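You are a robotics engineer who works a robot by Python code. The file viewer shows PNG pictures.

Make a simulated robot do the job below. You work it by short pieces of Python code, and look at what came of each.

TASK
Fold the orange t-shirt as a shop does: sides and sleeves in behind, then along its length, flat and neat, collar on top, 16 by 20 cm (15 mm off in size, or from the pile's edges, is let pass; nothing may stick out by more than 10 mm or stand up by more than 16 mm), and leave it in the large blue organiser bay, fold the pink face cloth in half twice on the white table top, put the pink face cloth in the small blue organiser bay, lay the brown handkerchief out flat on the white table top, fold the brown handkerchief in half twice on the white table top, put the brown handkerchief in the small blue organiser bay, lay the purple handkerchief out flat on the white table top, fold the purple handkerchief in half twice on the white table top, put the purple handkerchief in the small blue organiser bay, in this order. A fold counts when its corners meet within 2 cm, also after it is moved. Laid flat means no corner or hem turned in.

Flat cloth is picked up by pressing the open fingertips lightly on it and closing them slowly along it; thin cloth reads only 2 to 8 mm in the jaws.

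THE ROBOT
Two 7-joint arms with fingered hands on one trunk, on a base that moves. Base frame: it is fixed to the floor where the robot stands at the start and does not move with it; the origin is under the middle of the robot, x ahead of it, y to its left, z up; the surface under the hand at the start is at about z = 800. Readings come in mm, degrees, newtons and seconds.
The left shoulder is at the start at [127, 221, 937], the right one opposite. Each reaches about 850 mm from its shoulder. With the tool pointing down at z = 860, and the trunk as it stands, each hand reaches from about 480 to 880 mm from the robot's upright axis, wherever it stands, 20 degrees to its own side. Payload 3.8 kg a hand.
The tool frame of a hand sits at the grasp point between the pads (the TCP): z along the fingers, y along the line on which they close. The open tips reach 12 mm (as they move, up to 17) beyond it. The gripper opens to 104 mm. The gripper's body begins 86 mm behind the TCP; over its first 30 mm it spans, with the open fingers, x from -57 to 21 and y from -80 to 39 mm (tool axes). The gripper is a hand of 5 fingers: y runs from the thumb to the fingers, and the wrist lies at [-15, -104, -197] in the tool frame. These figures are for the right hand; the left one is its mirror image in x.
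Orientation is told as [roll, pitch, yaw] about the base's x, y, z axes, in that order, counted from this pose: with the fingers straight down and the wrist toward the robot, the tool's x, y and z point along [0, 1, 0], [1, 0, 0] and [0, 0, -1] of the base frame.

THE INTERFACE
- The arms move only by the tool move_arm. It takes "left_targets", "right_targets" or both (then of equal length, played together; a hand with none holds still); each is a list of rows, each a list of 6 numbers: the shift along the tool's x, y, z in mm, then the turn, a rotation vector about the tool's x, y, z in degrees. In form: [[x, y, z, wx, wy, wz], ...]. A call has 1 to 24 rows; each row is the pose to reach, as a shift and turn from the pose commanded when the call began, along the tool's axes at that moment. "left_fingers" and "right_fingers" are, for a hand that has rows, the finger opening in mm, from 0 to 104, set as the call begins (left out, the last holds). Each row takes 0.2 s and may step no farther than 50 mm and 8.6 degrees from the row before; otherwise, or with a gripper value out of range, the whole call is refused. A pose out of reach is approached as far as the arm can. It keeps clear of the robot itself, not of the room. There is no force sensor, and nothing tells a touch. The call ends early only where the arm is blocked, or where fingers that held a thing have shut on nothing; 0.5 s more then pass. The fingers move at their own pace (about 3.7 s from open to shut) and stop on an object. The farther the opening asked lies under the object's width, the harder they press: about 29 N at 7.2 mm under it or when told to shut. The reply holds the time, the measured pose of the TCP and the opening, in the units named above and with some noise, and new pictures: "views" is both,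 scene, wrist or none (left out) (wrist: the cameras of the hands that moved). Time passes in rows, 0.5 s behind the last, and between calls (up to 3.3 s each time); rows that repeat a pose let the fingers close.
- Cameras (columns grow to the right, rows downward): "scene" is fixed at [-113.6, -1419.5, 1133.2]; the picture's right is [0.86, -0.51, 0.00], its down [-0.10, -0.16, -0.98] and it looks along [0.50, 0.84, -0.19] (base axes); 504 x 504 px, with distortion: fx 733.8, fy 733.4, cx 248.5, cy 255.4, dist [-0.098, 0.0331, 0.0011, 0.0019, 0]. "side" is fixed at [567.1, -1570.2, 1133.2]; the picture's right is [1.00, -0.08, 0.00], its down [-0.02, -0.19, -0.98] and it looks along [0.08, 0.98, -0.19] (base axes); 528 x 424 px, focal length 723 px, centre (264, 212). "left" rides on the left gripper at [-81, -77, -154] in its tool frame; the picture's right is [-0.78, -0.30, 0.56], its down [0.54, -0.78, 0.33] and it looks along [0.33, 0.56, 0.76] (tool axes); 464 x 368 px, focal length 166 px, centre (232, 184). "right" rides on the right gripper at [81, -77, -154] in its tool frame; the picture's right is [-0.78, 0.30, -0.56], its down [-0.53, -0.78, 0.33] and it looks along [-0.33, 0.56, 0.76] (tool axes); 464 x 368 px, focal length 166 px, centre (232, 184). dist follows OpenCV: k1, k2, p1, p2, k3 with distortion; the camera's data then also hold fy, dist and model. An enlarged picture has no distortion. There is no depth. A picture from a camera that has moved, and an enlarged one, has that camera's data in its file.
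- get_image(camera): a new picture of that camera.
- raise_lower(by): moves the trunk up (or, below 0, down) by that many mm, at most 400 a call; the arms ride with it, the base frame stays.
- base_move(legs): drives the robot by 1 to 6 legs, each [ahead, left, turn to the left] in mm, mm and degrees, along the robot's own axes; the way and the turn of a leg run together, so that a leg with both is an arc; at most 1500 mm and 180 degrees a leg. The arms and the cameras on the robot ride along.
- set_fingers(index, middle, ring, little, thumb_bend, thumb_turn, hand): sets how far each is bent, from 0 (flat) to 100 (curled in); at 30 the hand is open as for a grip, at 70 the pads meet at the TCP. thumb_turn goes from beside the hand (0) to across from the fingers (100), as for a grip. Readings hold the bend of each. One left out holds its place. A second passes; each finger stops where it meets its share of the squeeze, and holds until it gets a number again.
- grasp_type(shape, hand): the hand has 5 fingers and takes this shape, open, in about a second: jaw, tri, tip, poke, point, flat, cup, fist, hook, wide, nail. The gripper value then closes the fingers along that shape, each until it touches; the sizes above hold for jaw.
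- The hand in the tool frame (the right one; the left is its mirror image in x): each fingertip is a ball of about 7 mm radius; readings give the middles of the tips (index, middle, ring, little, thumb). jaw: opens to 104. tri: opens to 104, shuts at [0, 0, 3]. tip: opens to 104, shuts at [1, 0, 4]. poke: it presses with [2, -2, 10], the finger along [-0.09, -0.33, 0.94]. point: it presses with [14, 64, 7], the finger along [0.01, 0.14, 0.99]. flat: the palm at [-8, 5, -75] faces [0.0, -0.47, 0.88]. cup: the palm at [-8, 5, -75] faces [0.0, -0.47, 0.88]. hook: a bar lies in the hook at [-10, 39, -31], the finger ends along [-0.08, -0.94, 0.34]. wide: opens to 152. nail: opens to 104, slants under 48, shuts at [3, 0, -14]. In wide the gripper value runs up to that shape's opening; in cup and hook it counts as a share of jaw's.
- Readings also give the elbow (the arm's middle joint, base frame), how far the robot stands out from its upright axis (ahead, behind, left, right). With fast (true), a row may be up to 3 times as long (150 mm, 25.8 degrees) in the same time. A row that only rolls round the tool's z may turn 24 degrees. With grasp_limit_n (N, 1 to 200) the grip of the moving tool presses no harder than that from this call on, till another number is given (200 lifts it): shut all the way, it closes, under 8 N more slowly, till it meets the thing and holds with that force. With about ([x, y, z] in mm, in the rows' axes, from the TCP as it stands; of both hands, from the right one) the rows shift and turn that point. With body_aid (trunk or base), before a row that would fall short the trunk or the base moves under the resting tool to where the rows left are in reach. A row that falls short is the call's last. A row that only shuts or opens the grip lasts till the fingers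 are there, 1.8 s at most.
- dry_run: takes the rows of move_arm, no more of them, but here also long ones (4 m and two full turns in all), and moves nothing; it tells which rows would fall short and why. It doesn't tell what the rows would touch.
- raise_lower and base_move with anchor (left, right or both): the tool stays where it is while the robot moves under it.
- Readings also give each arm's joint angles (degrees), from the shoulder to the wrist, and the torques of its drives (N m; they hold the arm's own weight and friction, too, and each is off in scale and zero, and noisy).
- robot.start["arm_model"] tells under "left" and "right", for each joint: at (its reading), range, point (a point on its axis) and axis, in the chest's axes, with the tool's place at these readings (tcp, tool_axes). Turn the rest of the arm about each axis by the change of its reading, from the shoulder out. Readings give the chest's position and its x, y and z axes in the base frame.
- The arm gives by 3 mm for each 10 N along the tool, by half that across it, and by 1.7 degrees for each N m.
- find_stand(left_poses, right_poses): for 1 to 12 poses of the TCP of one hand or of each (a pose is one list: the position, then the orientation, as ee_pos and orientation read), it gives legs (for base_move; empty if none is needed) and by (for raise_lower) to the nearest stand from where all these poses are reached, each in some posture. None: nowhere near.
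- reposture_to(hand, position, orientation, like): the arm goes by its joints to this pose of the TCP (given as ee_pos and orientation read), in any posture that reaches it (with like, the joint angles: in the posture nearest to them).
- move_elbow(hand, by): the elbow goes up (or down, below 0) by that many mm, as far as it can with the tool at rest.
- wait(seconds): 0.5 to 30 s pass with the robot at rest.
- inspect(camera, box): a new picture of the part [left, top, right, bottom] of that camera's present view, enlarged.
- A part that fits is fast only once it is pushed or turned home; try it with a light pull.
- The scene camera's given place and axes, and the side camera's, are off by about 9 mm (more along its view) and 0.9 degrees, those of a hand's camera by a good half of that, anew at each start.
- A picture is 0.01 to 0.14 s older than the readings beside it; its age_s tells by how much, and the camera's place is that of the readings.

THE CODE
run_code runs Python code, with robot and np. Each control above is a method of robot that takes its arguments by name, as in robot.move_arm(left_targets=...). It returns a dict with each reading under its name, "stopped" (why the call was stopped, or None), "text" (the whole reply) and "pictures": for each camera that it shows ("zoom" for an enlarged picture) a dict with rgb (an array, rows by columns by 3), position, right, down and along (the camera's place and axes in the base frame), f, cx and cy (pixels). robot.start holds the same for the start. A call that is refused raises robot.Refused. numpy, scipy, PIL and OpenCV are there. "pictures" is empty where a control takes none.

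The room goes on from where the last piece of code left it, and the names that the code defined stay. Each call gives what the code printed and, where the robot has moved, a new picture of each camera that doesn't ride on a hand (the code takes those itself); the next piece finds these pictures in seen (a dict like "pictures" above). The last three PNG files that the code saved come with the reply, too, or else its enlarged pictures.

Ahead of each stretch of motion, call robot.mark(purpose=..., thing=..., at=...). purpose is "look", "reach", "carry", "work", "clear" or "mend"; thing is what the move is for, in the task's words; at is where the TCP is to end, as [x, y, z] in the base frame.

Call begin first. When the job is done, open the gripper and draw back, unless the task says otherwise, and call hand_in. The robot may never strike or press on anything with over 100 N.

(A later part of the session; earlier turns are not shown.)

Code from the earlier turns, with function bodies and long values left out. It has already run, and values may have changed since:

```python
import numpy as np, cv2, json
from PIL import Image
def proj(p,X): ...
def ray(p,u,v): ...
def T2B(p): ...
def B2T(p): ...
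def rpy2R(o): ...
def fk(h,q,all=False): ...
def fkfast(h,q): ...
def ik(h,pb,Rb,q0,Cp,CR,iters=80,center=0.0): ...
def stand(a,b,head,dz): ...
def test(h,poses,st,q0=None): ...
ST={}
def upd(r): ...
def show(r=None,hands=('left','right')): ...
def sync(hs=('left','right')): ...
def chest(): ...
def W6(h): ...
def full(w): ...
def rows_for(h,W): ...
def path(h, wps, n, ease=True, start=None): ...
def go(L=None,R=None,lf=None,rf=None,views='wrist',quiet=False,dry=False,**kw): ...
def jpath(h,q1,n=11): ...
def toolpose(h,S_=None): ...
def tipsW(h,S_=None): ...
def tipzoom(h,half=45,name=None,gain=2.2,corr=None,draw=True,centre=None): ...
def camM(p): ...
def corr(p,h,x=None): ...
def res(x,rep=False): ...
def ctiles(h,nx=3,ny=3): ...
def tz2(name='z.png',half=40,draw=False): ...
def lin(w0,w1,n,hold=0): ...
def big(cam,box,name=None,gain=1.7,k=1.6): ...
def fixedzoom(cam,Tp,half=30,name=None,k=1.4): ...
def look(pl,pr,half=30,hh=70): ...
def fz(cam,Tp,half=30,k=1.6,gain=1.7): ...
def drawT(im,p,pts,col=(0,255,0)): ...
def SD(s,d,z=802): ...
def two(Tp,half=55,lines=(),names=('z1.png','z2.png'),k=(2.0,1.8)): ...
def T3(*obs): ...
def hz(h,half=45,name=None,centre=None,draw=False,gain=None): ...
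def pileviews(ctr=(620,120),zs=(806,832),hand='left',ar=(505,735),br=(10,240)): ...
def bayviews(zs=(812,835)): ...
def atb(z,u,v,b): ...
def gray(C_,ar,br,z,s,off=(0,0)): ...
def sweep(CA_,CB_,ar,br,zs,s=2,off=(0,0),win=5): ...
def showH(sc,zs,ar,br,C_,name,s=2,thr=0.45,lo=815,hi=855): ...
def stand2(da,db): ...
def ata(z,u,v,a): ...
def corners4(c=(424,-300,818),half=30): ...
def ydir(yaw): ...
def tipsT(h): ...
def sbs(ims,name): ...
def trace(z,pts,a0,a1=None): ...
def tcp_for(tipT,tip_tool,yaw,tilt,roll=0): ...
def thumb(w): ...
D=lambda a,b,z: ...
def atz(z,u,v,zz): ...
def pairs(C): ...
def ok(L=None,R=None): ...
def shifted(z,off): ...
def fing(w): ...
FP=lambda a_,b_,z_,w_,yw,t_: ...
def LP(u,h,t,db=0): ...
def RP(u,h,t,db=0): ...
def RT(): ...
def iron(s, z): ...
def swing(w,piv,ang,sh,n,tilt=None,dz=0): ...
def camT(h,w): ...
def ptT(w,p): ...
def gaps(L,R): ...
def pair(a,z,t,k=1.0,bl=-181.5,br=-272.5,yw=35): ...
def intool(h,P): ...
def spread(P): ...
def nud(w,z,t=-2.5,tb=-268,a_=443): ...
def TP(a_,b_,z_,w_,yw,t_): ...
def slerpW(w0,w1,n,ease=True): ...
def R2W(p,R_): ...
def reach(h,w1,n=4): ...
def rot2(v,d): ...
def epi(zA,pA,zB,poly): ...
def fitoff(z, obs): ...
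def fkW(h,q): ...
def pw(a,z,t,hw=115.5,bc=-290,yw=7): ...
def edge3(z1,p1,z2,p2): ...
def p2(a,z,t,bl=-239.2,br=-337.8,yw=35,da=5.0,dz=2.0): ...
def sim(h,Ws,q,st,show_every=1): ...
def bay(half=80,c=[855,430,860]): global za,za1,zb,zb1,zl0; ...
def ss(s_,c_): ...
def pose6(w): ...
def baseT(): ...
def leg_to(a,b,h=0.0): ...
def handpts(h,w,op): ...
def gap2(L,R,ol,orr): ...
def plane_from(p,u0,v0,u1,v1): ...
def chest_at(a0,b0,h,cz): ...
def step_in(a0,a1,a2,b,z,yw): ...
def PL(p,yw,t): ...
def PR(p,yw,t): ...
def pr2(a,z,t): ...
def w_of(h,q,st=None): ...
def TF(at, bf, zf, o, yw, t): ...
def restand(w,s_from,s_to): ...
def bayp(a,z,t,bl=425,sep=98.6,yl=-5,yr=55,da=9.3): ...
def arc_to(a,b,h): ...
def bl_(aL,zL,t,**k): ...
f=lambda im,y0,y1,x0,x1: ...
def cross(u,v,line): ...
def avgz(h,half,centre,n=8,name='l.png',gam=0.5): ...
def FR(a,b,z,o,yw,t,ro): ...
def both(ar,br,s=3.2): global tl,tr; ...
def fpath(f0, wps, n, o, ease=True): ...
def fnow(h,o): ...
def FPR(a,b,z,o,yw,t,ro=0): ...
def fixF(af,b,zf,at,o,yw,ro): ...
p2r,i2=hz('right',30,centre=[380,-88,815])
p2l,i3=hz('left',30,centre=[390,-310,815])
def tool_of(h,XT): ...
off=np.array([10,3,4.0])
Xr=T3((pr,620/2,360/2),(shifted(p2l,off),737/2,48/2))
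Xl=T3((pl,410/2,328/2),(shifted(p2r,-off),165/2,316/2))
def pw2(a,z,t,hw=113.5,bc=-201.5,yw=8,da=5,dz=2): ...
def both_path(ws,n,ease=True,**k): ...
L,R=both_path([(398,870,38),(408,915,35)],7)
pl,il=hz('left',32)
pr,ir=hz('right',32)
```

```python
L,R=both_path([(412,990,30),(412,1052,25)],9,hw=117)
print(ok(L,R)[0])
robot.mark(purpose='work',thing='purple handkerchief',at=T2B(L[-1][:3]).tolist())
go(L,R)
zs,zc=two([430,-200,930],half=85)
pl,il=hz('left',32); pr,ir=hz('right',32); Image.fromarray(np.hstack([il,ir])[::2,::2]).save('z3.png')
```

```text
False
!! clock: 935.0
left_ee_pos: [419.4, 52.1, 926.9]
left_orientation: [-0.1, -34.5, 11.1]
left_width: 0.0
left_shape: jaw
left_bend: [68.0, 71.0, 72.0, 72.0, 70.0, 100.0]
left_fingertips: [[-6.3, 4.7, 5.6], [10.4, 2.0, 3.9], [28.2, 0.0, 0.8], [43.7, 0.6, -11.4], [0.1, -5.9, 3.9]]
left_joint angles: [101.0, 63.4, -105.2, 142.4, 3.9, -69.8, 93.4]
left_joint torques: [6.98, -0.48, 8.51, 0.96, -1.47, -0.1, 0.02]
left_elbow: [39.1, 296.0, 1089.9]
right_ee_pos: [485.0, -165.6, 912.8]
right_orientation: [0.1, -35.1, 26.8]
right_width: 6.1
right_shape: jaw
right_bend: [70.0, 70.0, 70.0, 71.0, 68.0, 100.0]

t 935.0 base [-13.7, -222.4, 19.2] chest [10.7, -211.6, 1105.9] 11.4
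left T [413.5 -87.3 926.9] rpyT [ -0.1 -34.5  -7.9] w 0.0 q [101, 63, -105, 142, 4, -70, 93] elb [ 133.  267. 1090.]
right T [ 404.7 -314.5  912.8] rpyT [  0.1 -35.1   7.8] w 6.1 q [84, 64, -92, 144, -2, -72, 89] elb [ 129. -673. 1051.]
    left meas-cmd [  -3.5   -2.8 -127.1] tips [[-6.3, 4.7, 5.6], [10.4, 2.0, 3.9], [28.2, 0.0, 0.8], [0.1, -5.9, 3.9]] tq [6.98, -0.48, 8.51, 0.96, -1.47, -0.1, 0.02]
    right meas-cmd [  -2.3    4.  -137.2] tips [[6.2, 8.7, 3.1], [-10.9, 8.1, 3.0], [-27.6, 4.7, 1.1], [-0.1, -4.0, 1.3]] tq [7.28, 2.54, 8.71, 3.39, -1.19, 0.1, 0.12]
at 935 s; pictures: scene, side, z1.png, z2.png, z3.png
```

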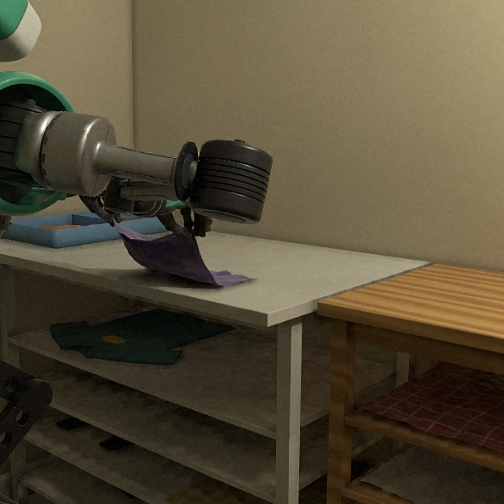

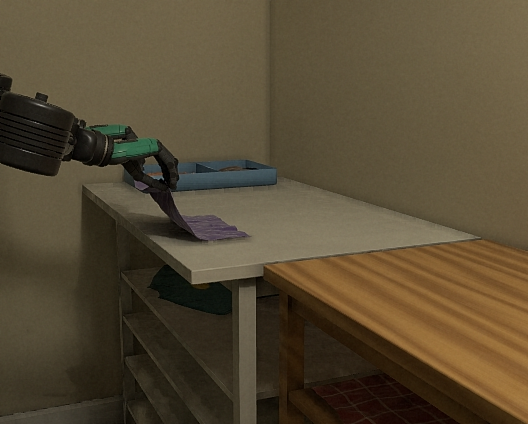

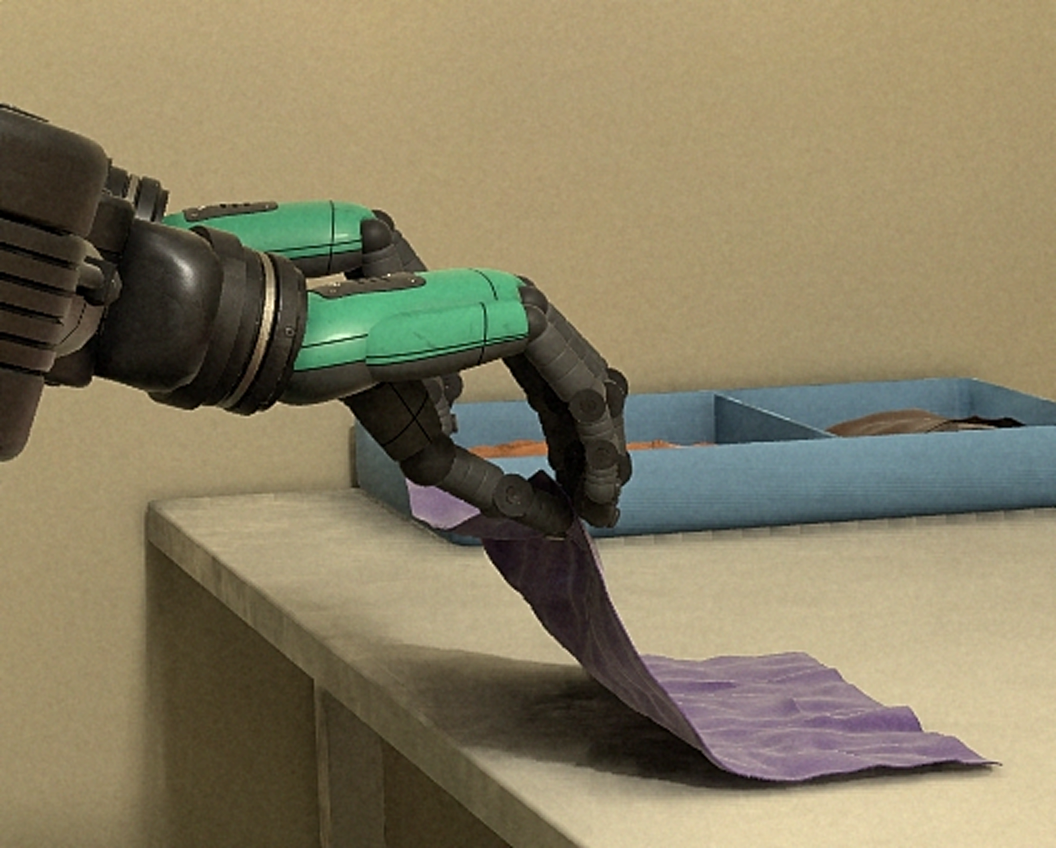

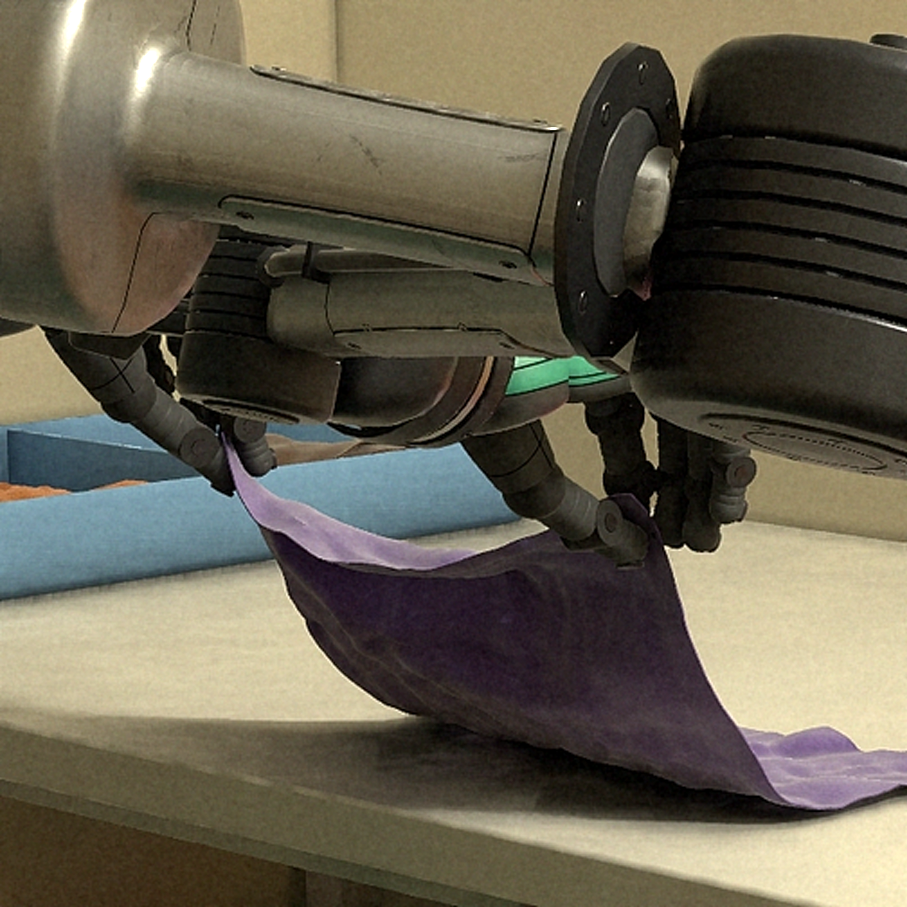

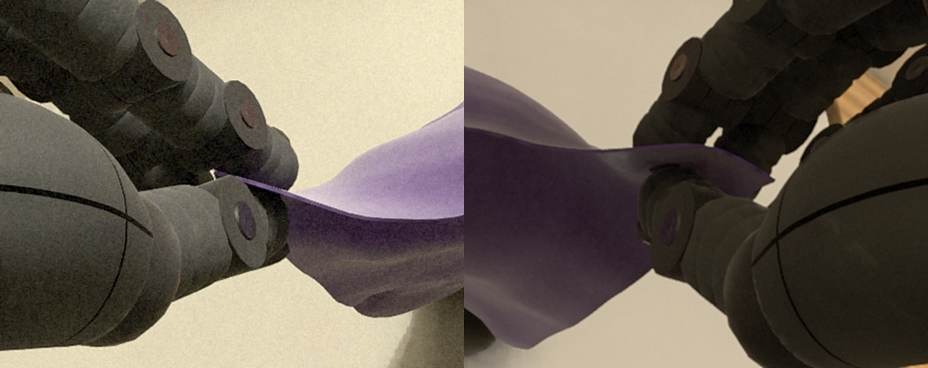

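```python
print(ST['stopped']); sync()
for ws in ([(432,945,32),(445,1000,28),(445,1052,25)],[(440,945,30),(458,1000,26),(458,1052,22)]):
    L,R=both_path(ws,9,hw=117); print(ok(L,R))
    q=sim('right',R,np.array(ST['right_joint angles'],float),stand2(0,0),2)
```

```text
None
(True, 'every row is in reach\nleft fingertips at the last pose, as now bent (base frame): [[461.0, 61.0, 1052.0], [455.0, 77.0, 1051.0], [449.0, 94.0, 1053.0], [441.0, ')
[ 412. -316.  920.    8.   34.    0.] err 3 0 [ 87.  64. -92. 142.   2. -71.  88.] elb [ 133. -673. 1057.] wr [ 222. -357. 1024.]
[ 428. -318.  946.    8.   32.    0.] err 0 0 [ 91.  64. -89. 140.  14. -70.  83.] elb [ 136. -673. 1072.] wr [ 240. -360. 1059.]
[ 439. -318.  986.    8.   29.    0.] err 0 0 [ 98.  62. -84. 137.  28. -71.  77.] elb [ 144. -669. 1091.] wr [ 256. -359. 1108.]
[ 440. -318. 1024.    8.   26.    0.] err 0 0 [103.  61. -80. 135.  39. -73.  72.] elb [ 150. -665. 1108.] wr [ 263. -359. 1154.]
[ 440. -318. 1050.    8.   25.    0.] err 0 0 [106.  60. -78. 133.  46. -75.  69.] elb [ 154. -661. 1119.] wr [ 266. -358. 1185.]
(True, 'every row is in reach\nleft fingertips at the last pose, as now bent (base frame): [[474.0, 65.0, 1051.0], [467.0, 81.0, 1051.0], [461.0, 98.0, 1053.0], [454.0, ')
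[ 413. -316.  919.    8.   34.    0.] err 1 0 [ 86.  64. -92. 142.   3. -71.  88.] elb [ 132. -673. 1056.] wr [ 222. -357. 1024.]
[ 434. -318.  942.    8.   30.    0.] err 0 0 [ 91.  63. -88. 138.  16. -69.  82.] elb [ 140. -670. 1071.] wr [ 249. -360. 1060.]
[ 451. -318.  983.    8.   27.    0.] err 0 0 [ 97.  61. -83. 134.  30. -70.  75.] elb [ 151. -664. 1090.] wr [ 272. -359. 1111.]
[ 453. -318. 1023.    8.   24.    0.] err 0 0 [103.  59. -80. 131.  42. -73.  70.] elb [ 158. -659. 1109.] wr [ 281. -358. 1161.]
[ 453. -318. 1050.    8.   22.    0.] err 0 0 [106.  57. -77. 128.  50. -75.  66.] elb [ 163. -654. 1121.] wr [ 286. -357. 1194.]
at 935 s; pictures: scene, side
```

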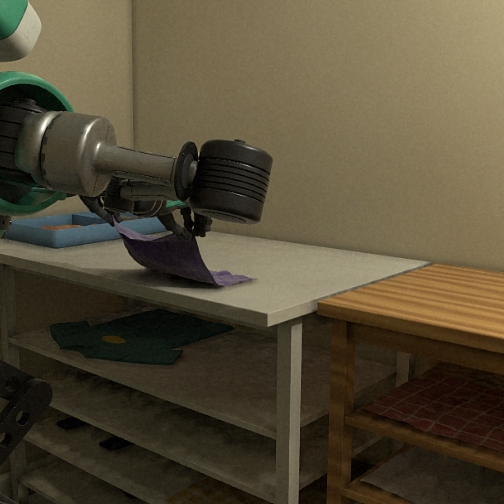

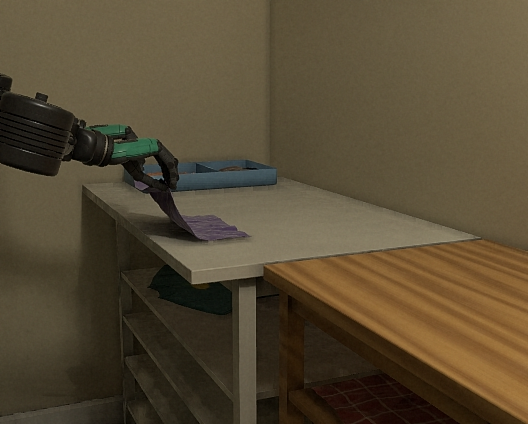

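```python
L,R=both_path([(430,950,31),(432,1005,27),(425,1060,24)],10,hw=117)
o_=ok(L,R); print(o_[0])
if o_[0]:
    go(L,R)
    zs,zc=two([430,-200,930],half=85)
    pl,il=hz('left',32); pr,ir=hz('right',32); Image.fromarray(np.hstack([il,ir])[::2,::2]).save('z3.png')
```

```text
True
t 937.3 base [-13.7, -222.4, 19.2] chest [11.2, -211.5, 1105.1] 11.4
left T [ 429.9  -85.3 1062.7] rpyT [  0.2 -23.8  -8.2] w 0.0 q [122, 60, -90, 133, 53, -72, 72] elb [ 138.  257. 1156.]
right T [ 420.  -318.2 1057.9] rpyT [  0.  -24.2   8.2] w 5.9 q [108, 61, -76, 136, 50, -78, 70] elb [ 150. -664. 1123.]
    left meas-cmd [-0.1 -0.8  0.7] tips [[-6.3, 4.7, 5.6], [10.4, 2.0, 3.9], [28.2, 0.0, 0.8], [0.3, -4.6, 4.6]] tq [7.07, -1.57, 8.9, -1.97, -1.44, 0.18, 0.03]
    right meas-cmd [-0.   0.3 -0.1] tips [[6.2, 8.7, 3.1], [-10.9, 8.1, 3.0], [-27.6, 4.7, 1.1], [-0.1, -4.0, 1.3]] tq [9.41, 0.73, 9.43, -2.36, -1.15, 0.36, 0.18]
at 939 s; pictures: scene, side, z1.png, z2.png, z3.png
```

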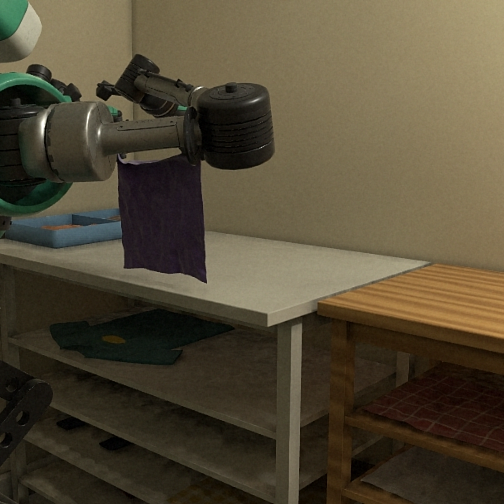

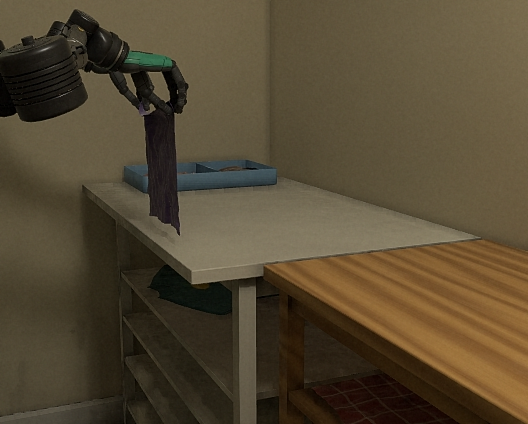

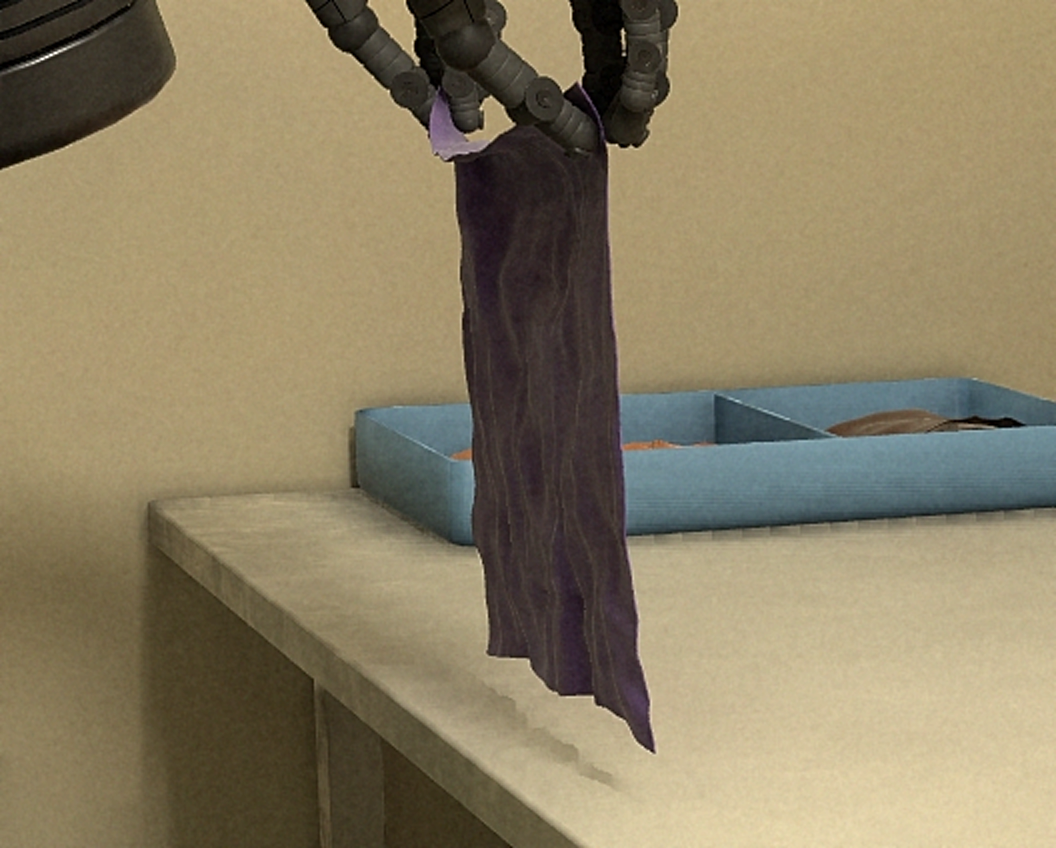

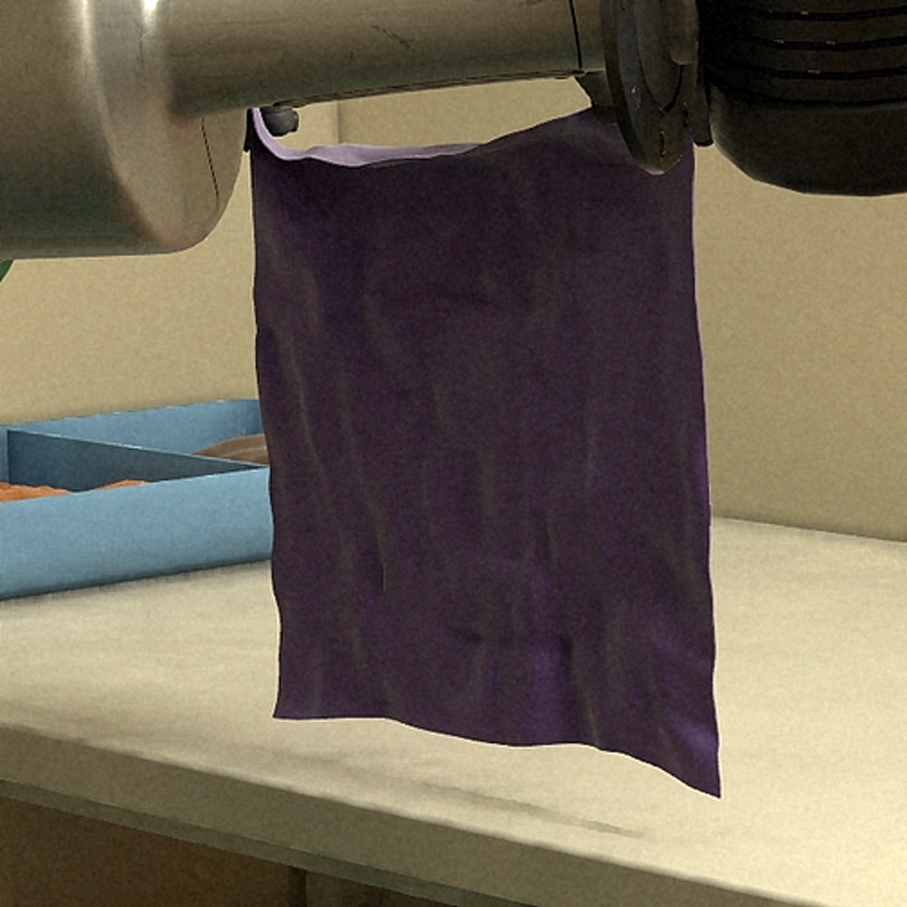

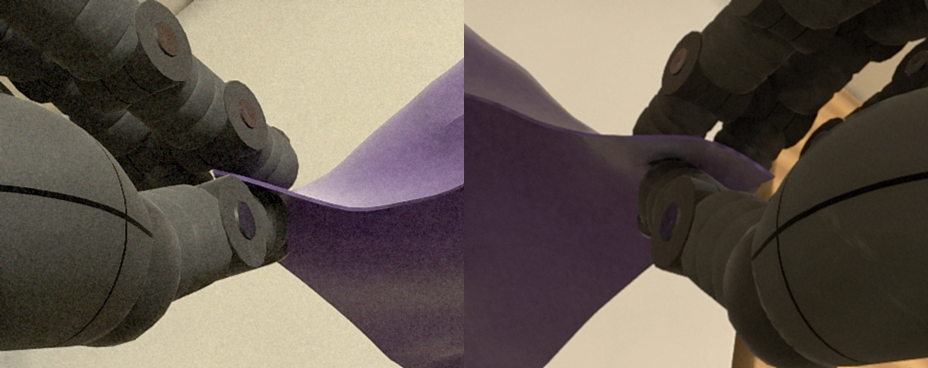

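```python
BR=T3((zs,655,752),(zc,720,797)); BL=T3((zs,487,654),(zc,273,716))
print('top right',atb(zs,580,83,-330),'top left',atb(zs,440,90,-80))
print(np.linalg.norm(BR-BL))
print([np.round(proj(zs,T2B(tipsT(h)[i]))) for h in('left','right') for i in (0,4)])
p2r,i2=hz('right',30,centre=[422,-84,1060]); p2l,i3=hz('left',30,centre=[428,-318,1062]); Image.fromarray(i2).save('z1.png'); Image.fromarray(i3).save('z2.png')
```

```text
[ 441.2 -328.7  814.4] [array([-0.3,  2.7]), array([ 0.1, -3. ])]
[441.6 -71.6 808.5] [array([-0.2,  0.3]), array([ 0.3, -0.4])]
top right [ 418. -330. 1078.] top left [ 427.  -80. 1067.]
257.1957896844099
[array([467., 107.]), array([445., 113.]), array([593., 132.]), array([571., 143.])]
at 939 s; pictures: z1.png, z2.png
```

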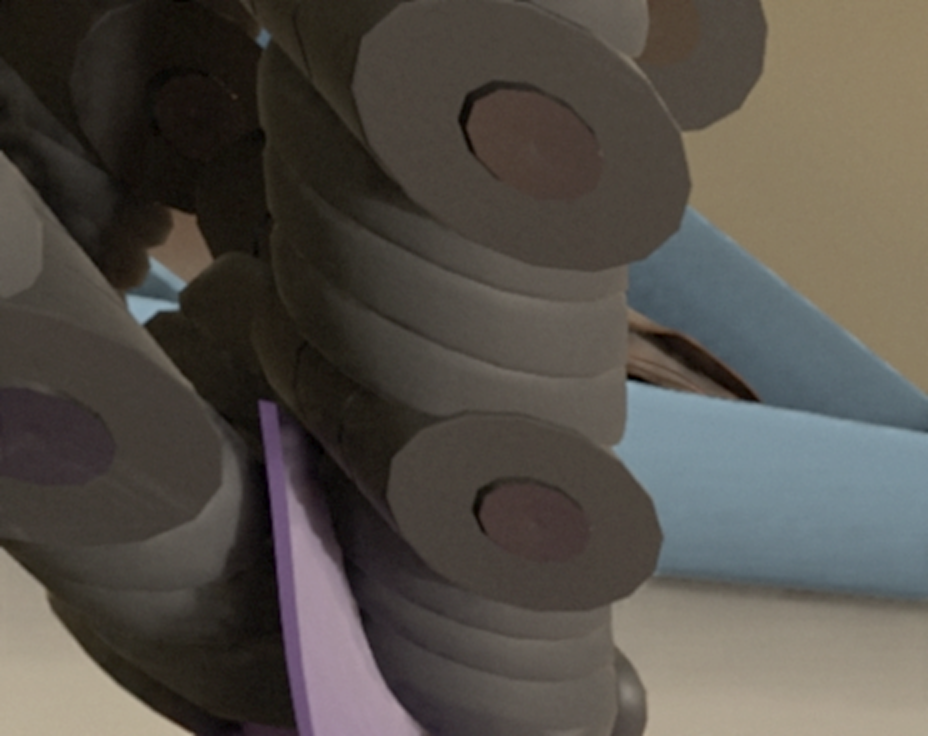

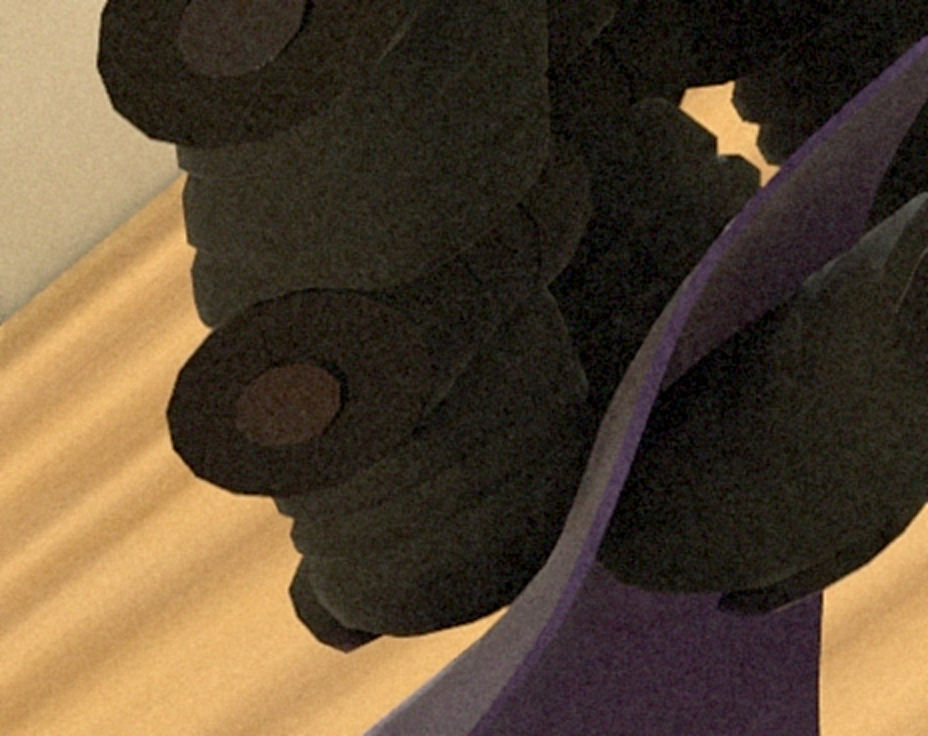

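```python
L,R=both_path([(458,1041,22),(510,998,19),(568,949,16),(608,920,14),(630,909,13)],18,hw=117.5)
o_=ok(L,R); print(o_[0])
robot.mark(purpose='work',thing='purple handkerchief',at=T2B(L[-1][:3]).tolist())
if o_[0]:
    go(L,R)
    zs,zc=two([540,-200,850],half=70)
    both((400,640),(-360,-40),2.4)
```

```text
True
t 943.3 base [-13.7, -222.4, 19.2] chest [11.3, -211.4, 1104.3] 11.5
left T [635.6 -84.6 910.6] rpyT [ -0.1 -13.1  -8.1] w 0.0 q [105, 34, -98, 79, 56, -47, 53] elb [ 237.  157. 1109.]
right T [ 624.4 -318.5  906.2] rpyT [ -0.1 -13.3   8.4] w 5.9 q [96, 37, -86, 83, 49, -53, 51] elb [ 234. -572. 1074.]
    left meas-cmd [ 0.6 -0.6 -0.4] tips [[-6.3, 4.7, 5.6], [10.4, 2.0, 3.9], [28.2, 0.0, 0.8], [0.3, -4.6, 4.6]] tq [11.6, 0.06, 10.06, -0.64, -0.93, 0.47, 0.04]
    right meas-cmd [-0.6  0.5 -0.8] tips [[6.2, 8.7, 3.1], [-10.9, 8.1, 3.0], [-27.6, 4.7, 1.1], [-0.1, -4.0, 1.3]] tq [14.45, 1.25, 10.76, 0.5, -0.65, 0.7, -0.03]
at 943 s; pictures: scene, side, z1.png, z2.png, o.png
```

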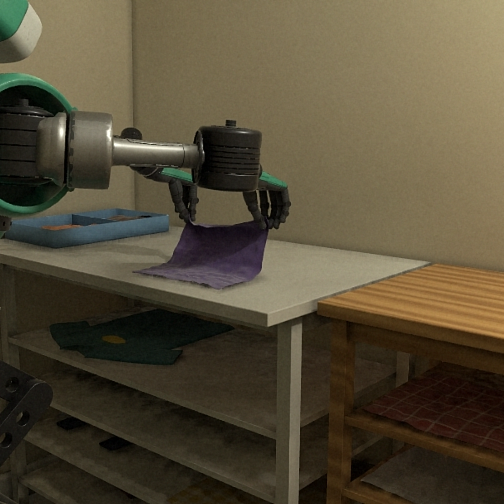

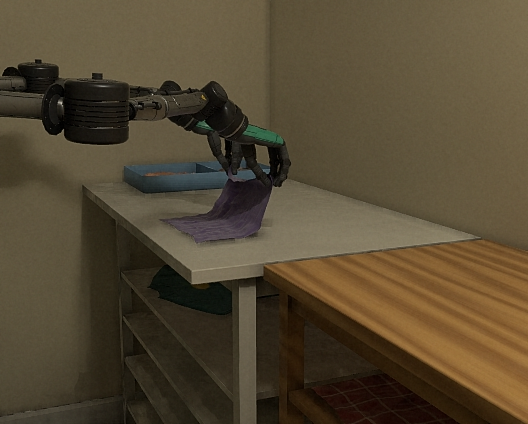

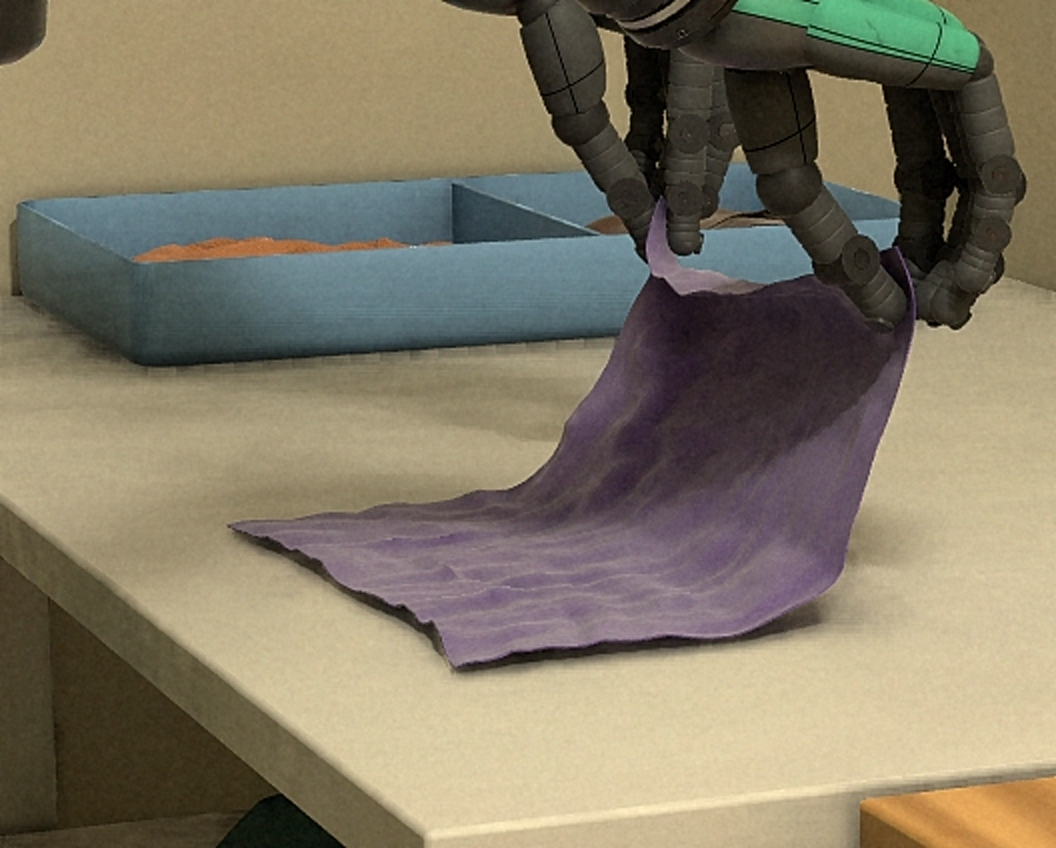

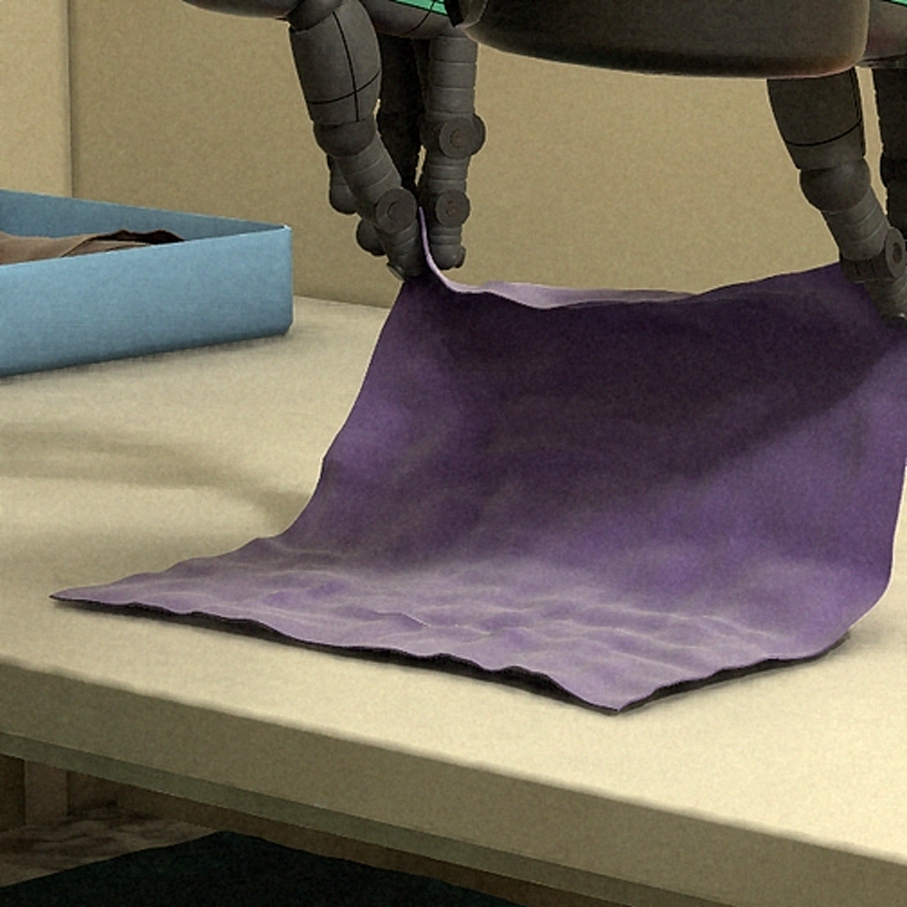

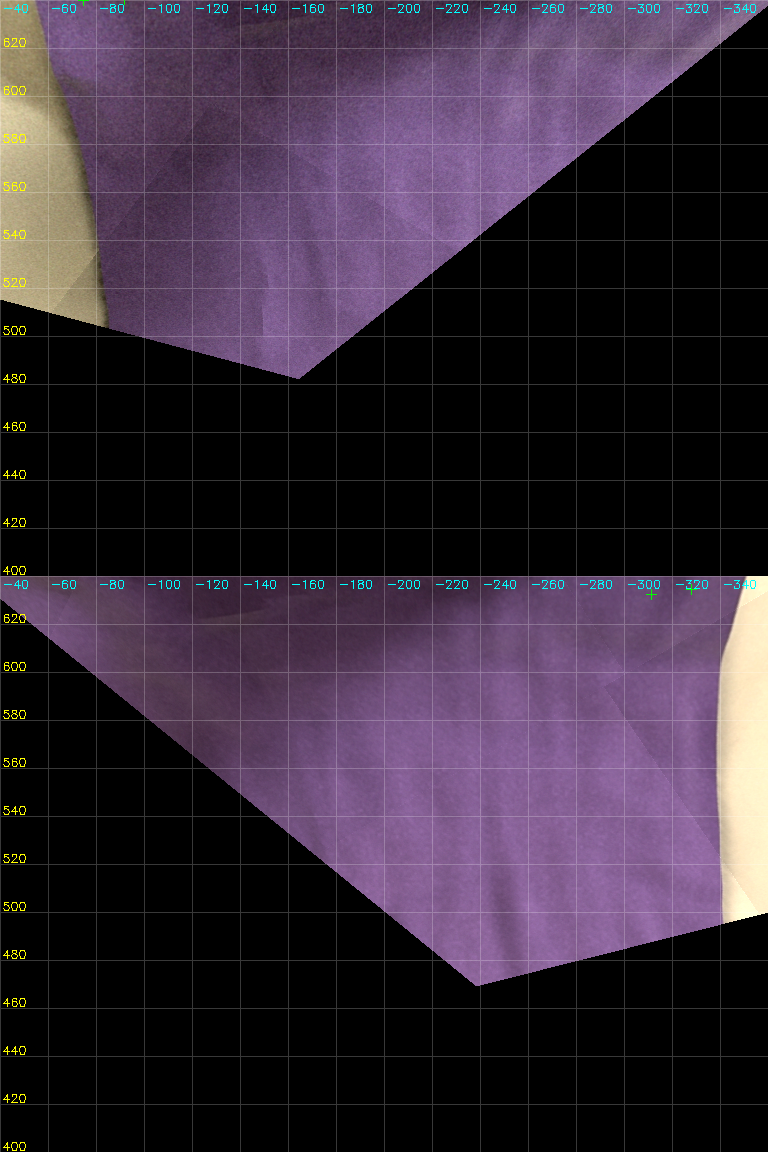

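```python
CR=T3((zs,453,667),(zc,617,710)); CL=T3((zs,228,526),(zc,51,597))
print(atb(zs,838,580,CR[1]),atb(zs,740,635,CR[1]),atb(zs,897,248,CR[1]), np.linalg.norm(CR-CL))
```

```text
[ 459.8 -347.5  800.6] [array([-0.2, -0.2]), array([0.4, 0.1])]
[456.7 -87.9 799.4] [array([-0.2, -0.3]), array([0.4, 0.2])]
[ 597. -347.  817.] [ 561. -347.  802.] [ 619. -347.  929.] 259.5493852625922
at 943 s; pictures: none, as the robot has not moved
```

```python
wl=[[590,-87,909,-8,12,0],[558,-89,901,-8,11,0],[527,-91,881,-8,10,0],[499,-92,853,-8,9,0]]
wr=[[582,-322,904,8,12,0],[554,-325,895,8,11,0],[526,-327.5,875,8,10,0],[501,-329,847,8,9,0]]
L=path('left',wl,11); R=path('right',wr,11)
o_=ok(L,R); print(o_[0])
robot.mark(purpose='work',thing='purple handkerchief',at=T2B(L[-1][:3]).tolist())
if o_[0]:
    go(L,R)
    zs,zc=two([520,-230,825],half=55)
    both((410,630),(-380,-50),2.4)
```

```text
True
t 945.9 base [-13.7, -222.4, 19.2] chest [11.3, -211.3, 1104.3] 11.5
left T [499.3 -91.9 852.7] rpyT [ 0.1 -8.8 -8. ] w 0.0 q [103, 47, -102, 111, 43, -58, 72] elb [ 197.  215. 1096.]
right T [ 500.2 -328.8  846.3] rpyT [-0.  -8.8  8.3] w 5.9 q [91, 52, -90, 112, 40, -60, 66] elb [ 185. -633. 1059.]
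    left meas-cmd [ 0.3  0.1 -0.3] tips [[-6.3, 4.7, 5.6], [10.4, 2.0, 3.9], [28.2, 0.0, 0.8], [0.3, -4.6, 4.6]] tq [9.34, -0.49, 9.99, -0.39, -0.94, 0.18, -0.05]
    right meas-cmd [-0.8  0.2 -0.7] tips [[5.5, 9.2, 4.3], [-10.9, 8.1, 3.0], [-27.6, 4.7, 1.1], [-0.1, -4.0, 1.3]] tq [11.59, 2.13, 10.54, 1.13, -0.76, 0.21, 0.03]
at 946 s; pictures: scene, side, z1.png, z2.png, o.png
```

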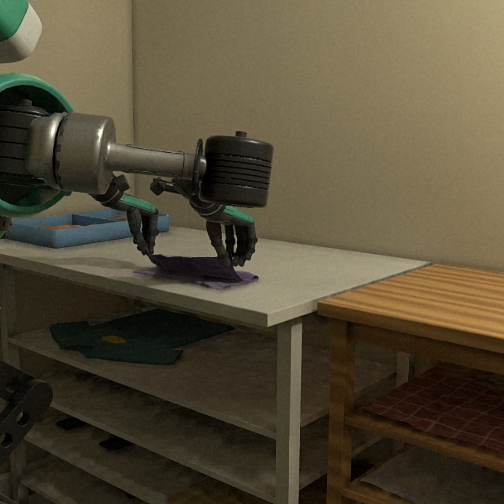

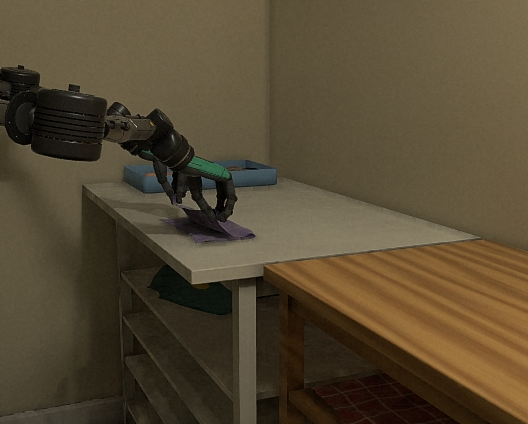

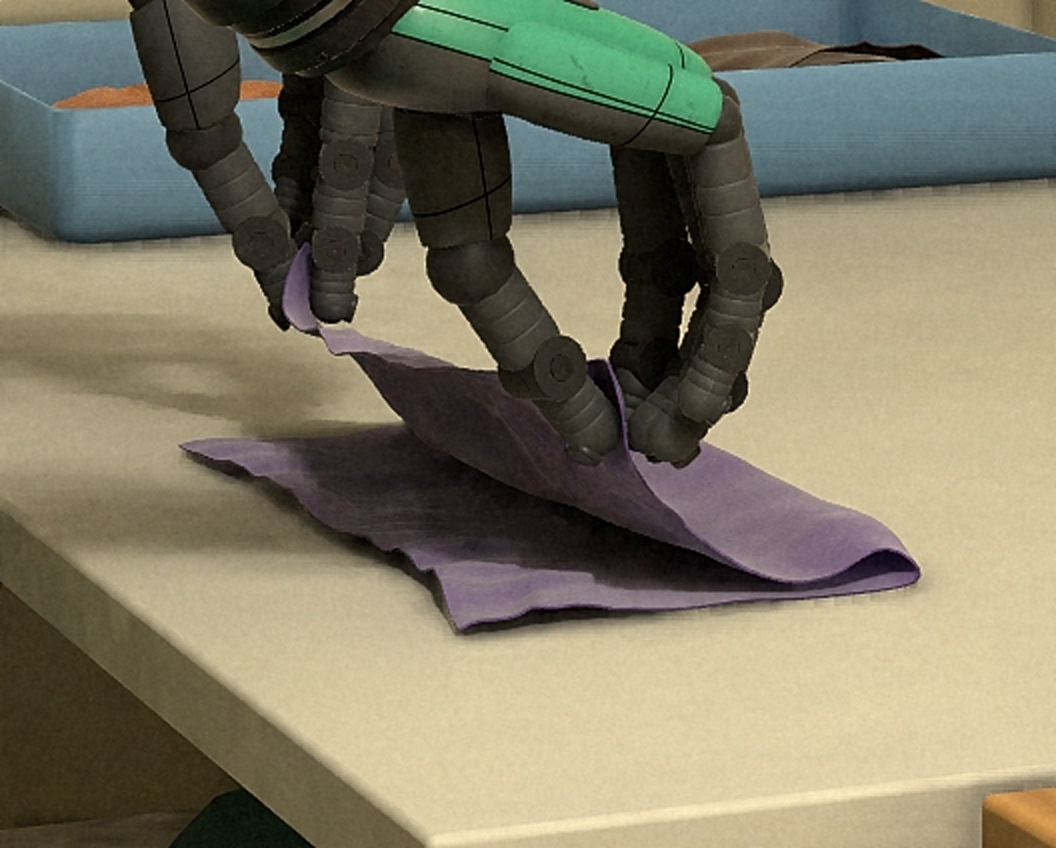

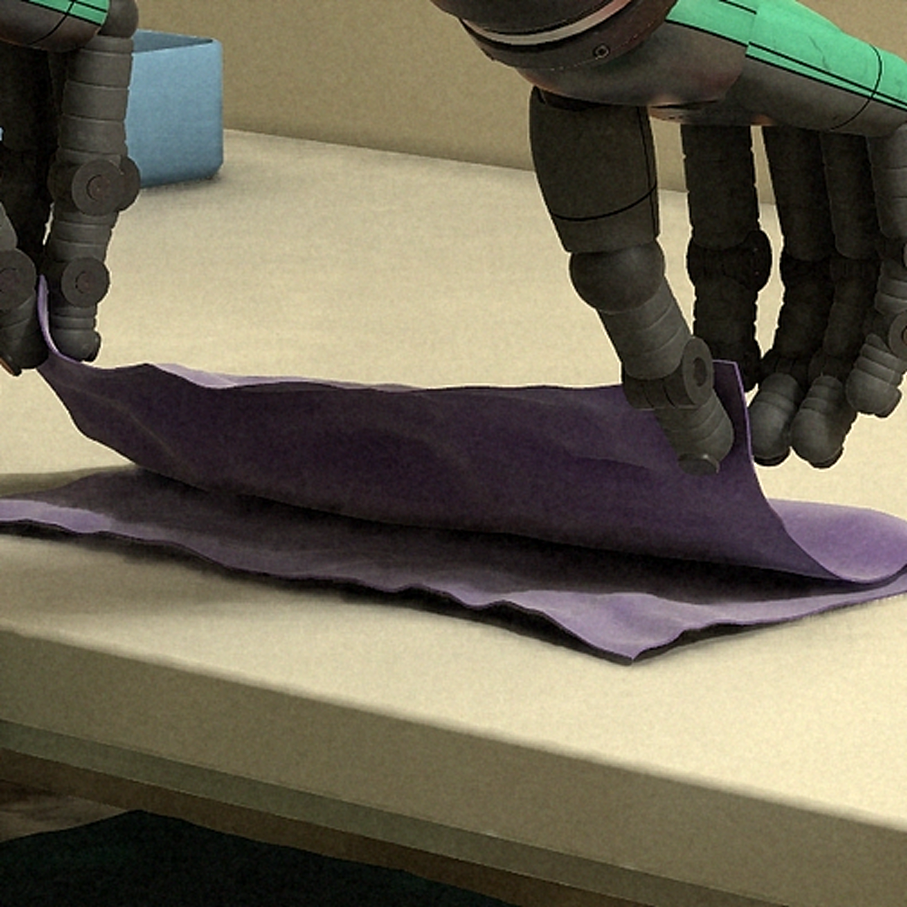

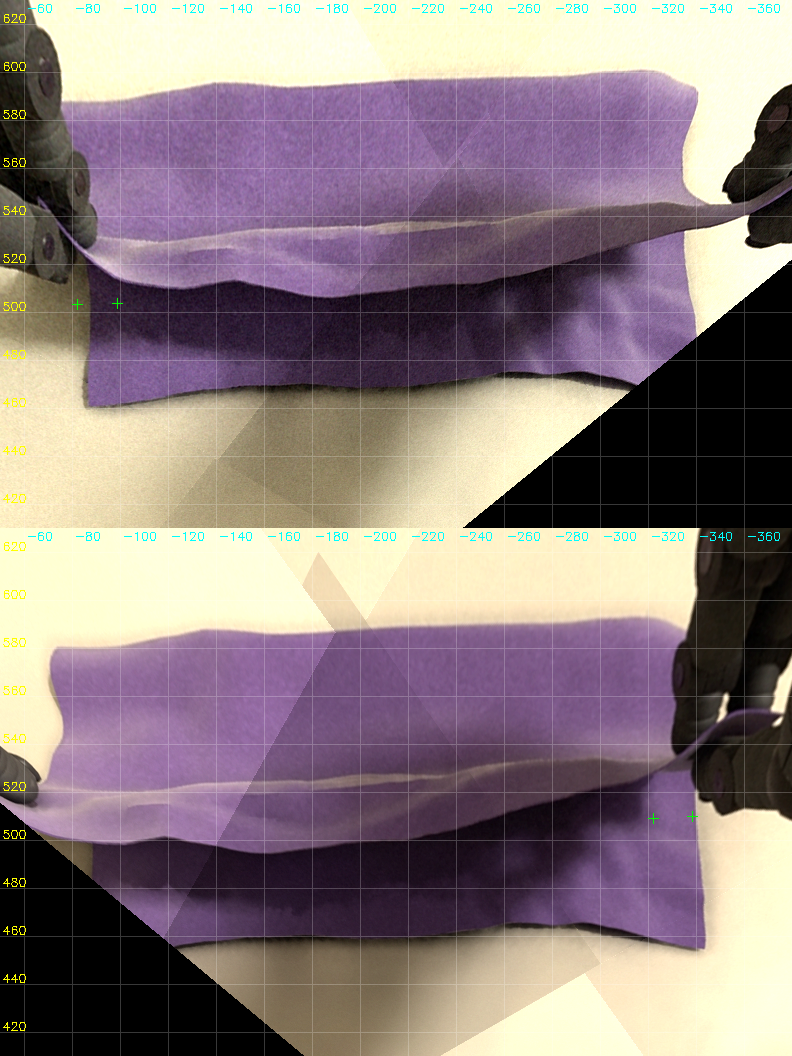

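```python
def atbf(z,u,v,b):
    o=B2T(z['position']); d=B2T(ray(z,u,v)); return o+d*(b-o[1])/d[1]
up=[(609,360),(621,400),(626,443),(655,492),(682,520),(700,545),(750,572),(795,584),(830,574),(860,556),(885,549),(908,558),(920,574)]
lo=[(920,574),(905,584),(700,602),(600,607),(540,607),(490,622),(459,631)]
U=np.array([atbf(zs,u,v,-341) for u,v in up]); Lo=np.array([atbf(zs,u,v,-341) for u,v in lo])
print(np.round(U[:,[0,2]]),np.round(Lo[:,[0,2]]))
ln=lambda P:np.linalg.norm(np.diff(P,axis=0),axis=1).sum()
print(ln(U),ln(Lo),ln(U[:3]))
print(np.round(proj(zs,T2B(tipsT('right')[4]))),np.round(tipsT('right')[4]),atbf(zs,592,432,-331))
```

```text
[[503. 865.]
 [506. 855.]
 [507. 843.]
 [515. 829.]
 [522. 821.]
 [527. 814.]
 [541. 806.]
 [554. 801.]
 [564. 803.]
 [572. 807.]
 [579. 808.]
 [586. 805.]
 [589. 801.]] [[589. 801.]
 [585. 798.]
 [527. 799.]
 [499. 800.]
 [483. 802.]
 [469. 799.]
 [461. 798.]]
127.59562872468594 129.6670018544963 22.66259820930327
[572. 433.] [ 497. -329.  844.] [ 501.39795452 -331.          844.65935083]
at 946 s; pictures: none, as the robot has not moved
```

```python
L=path('left',[[486,-92,835,-8,8,0],[478,-92,819.5,-8,7,0]],5); R=path('right',[[489,-329.5,830,8,8,0],[481.5,-330,814.3,8,7,0]],5)
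go(L,R,quiet=True,views=None)
fl=fnow('left',0); fr=fnow('right',3); print(fl,fr)
n=7; L=[];R=[]
for i in range(n):
    o=min(36,5.6*(i+1)); t=7-9*min(1,(i+1)/5)
    L.append(FPR(fl[0],fl[1],fl[2]+0.5,o,-8,t)); R.append(FPR(fr[0],fr[1],fr[2]+0.5,max(o,3),8,t))
go(L,R,36,36)
zs,zc=two([510,-230,815],half=55)
both((410,630),(-380,-50),2.4)
```

```text
[486.05096133 -93.13148883 816.46820934  -8.           7.
   0.        ] [ 491.02529148 -328.66130759  811.45101335    8.            7.
   -0.        ]
t 949.1 base [-13.7, -222.4, 19.2] chest [10.7, -211.6, 1105.7] 11.4
left T [461.3 -88.7 822. ] rpyT [ 0.3  2.  -8. ] w 34.7 q [103, 47, -104, 111, 53, -60, 68] elb [ 199.  212. 1097.]
right T [ 465.4 -332.2  816.3] rpyT [-0.1  2.   8.2] w 36.5 q [90, 51, -91, 111, 50, -64, 62] elb [ 187. -630. 1058.]
    left meas-cmd [0.6 0.8 0.1] tips [[-6.2, 25.5, 4.2], [10.9, 24.5, 4.4], [28.6, 26.2, 0.2], [0.4, -26.7, 3.6]] tq [9.1, -0.01, 9.78, 0.05, -0.91, 0.26, 0.0]
    right meas-cmd [-0.3 -0.  -0.5] tips [[5.8, 25.4, 4.1], [-11.0, 25.0, 4.6], [-28.2, 24.5, 0.7], [-0.1, -26.3, 3.2]] tq [11.27, 2.12, 10.62, 2.02, -0.72, 0.4, 0.08]
at 949 s; pictures: scene, side, z1.png, z2.png, o.png
```

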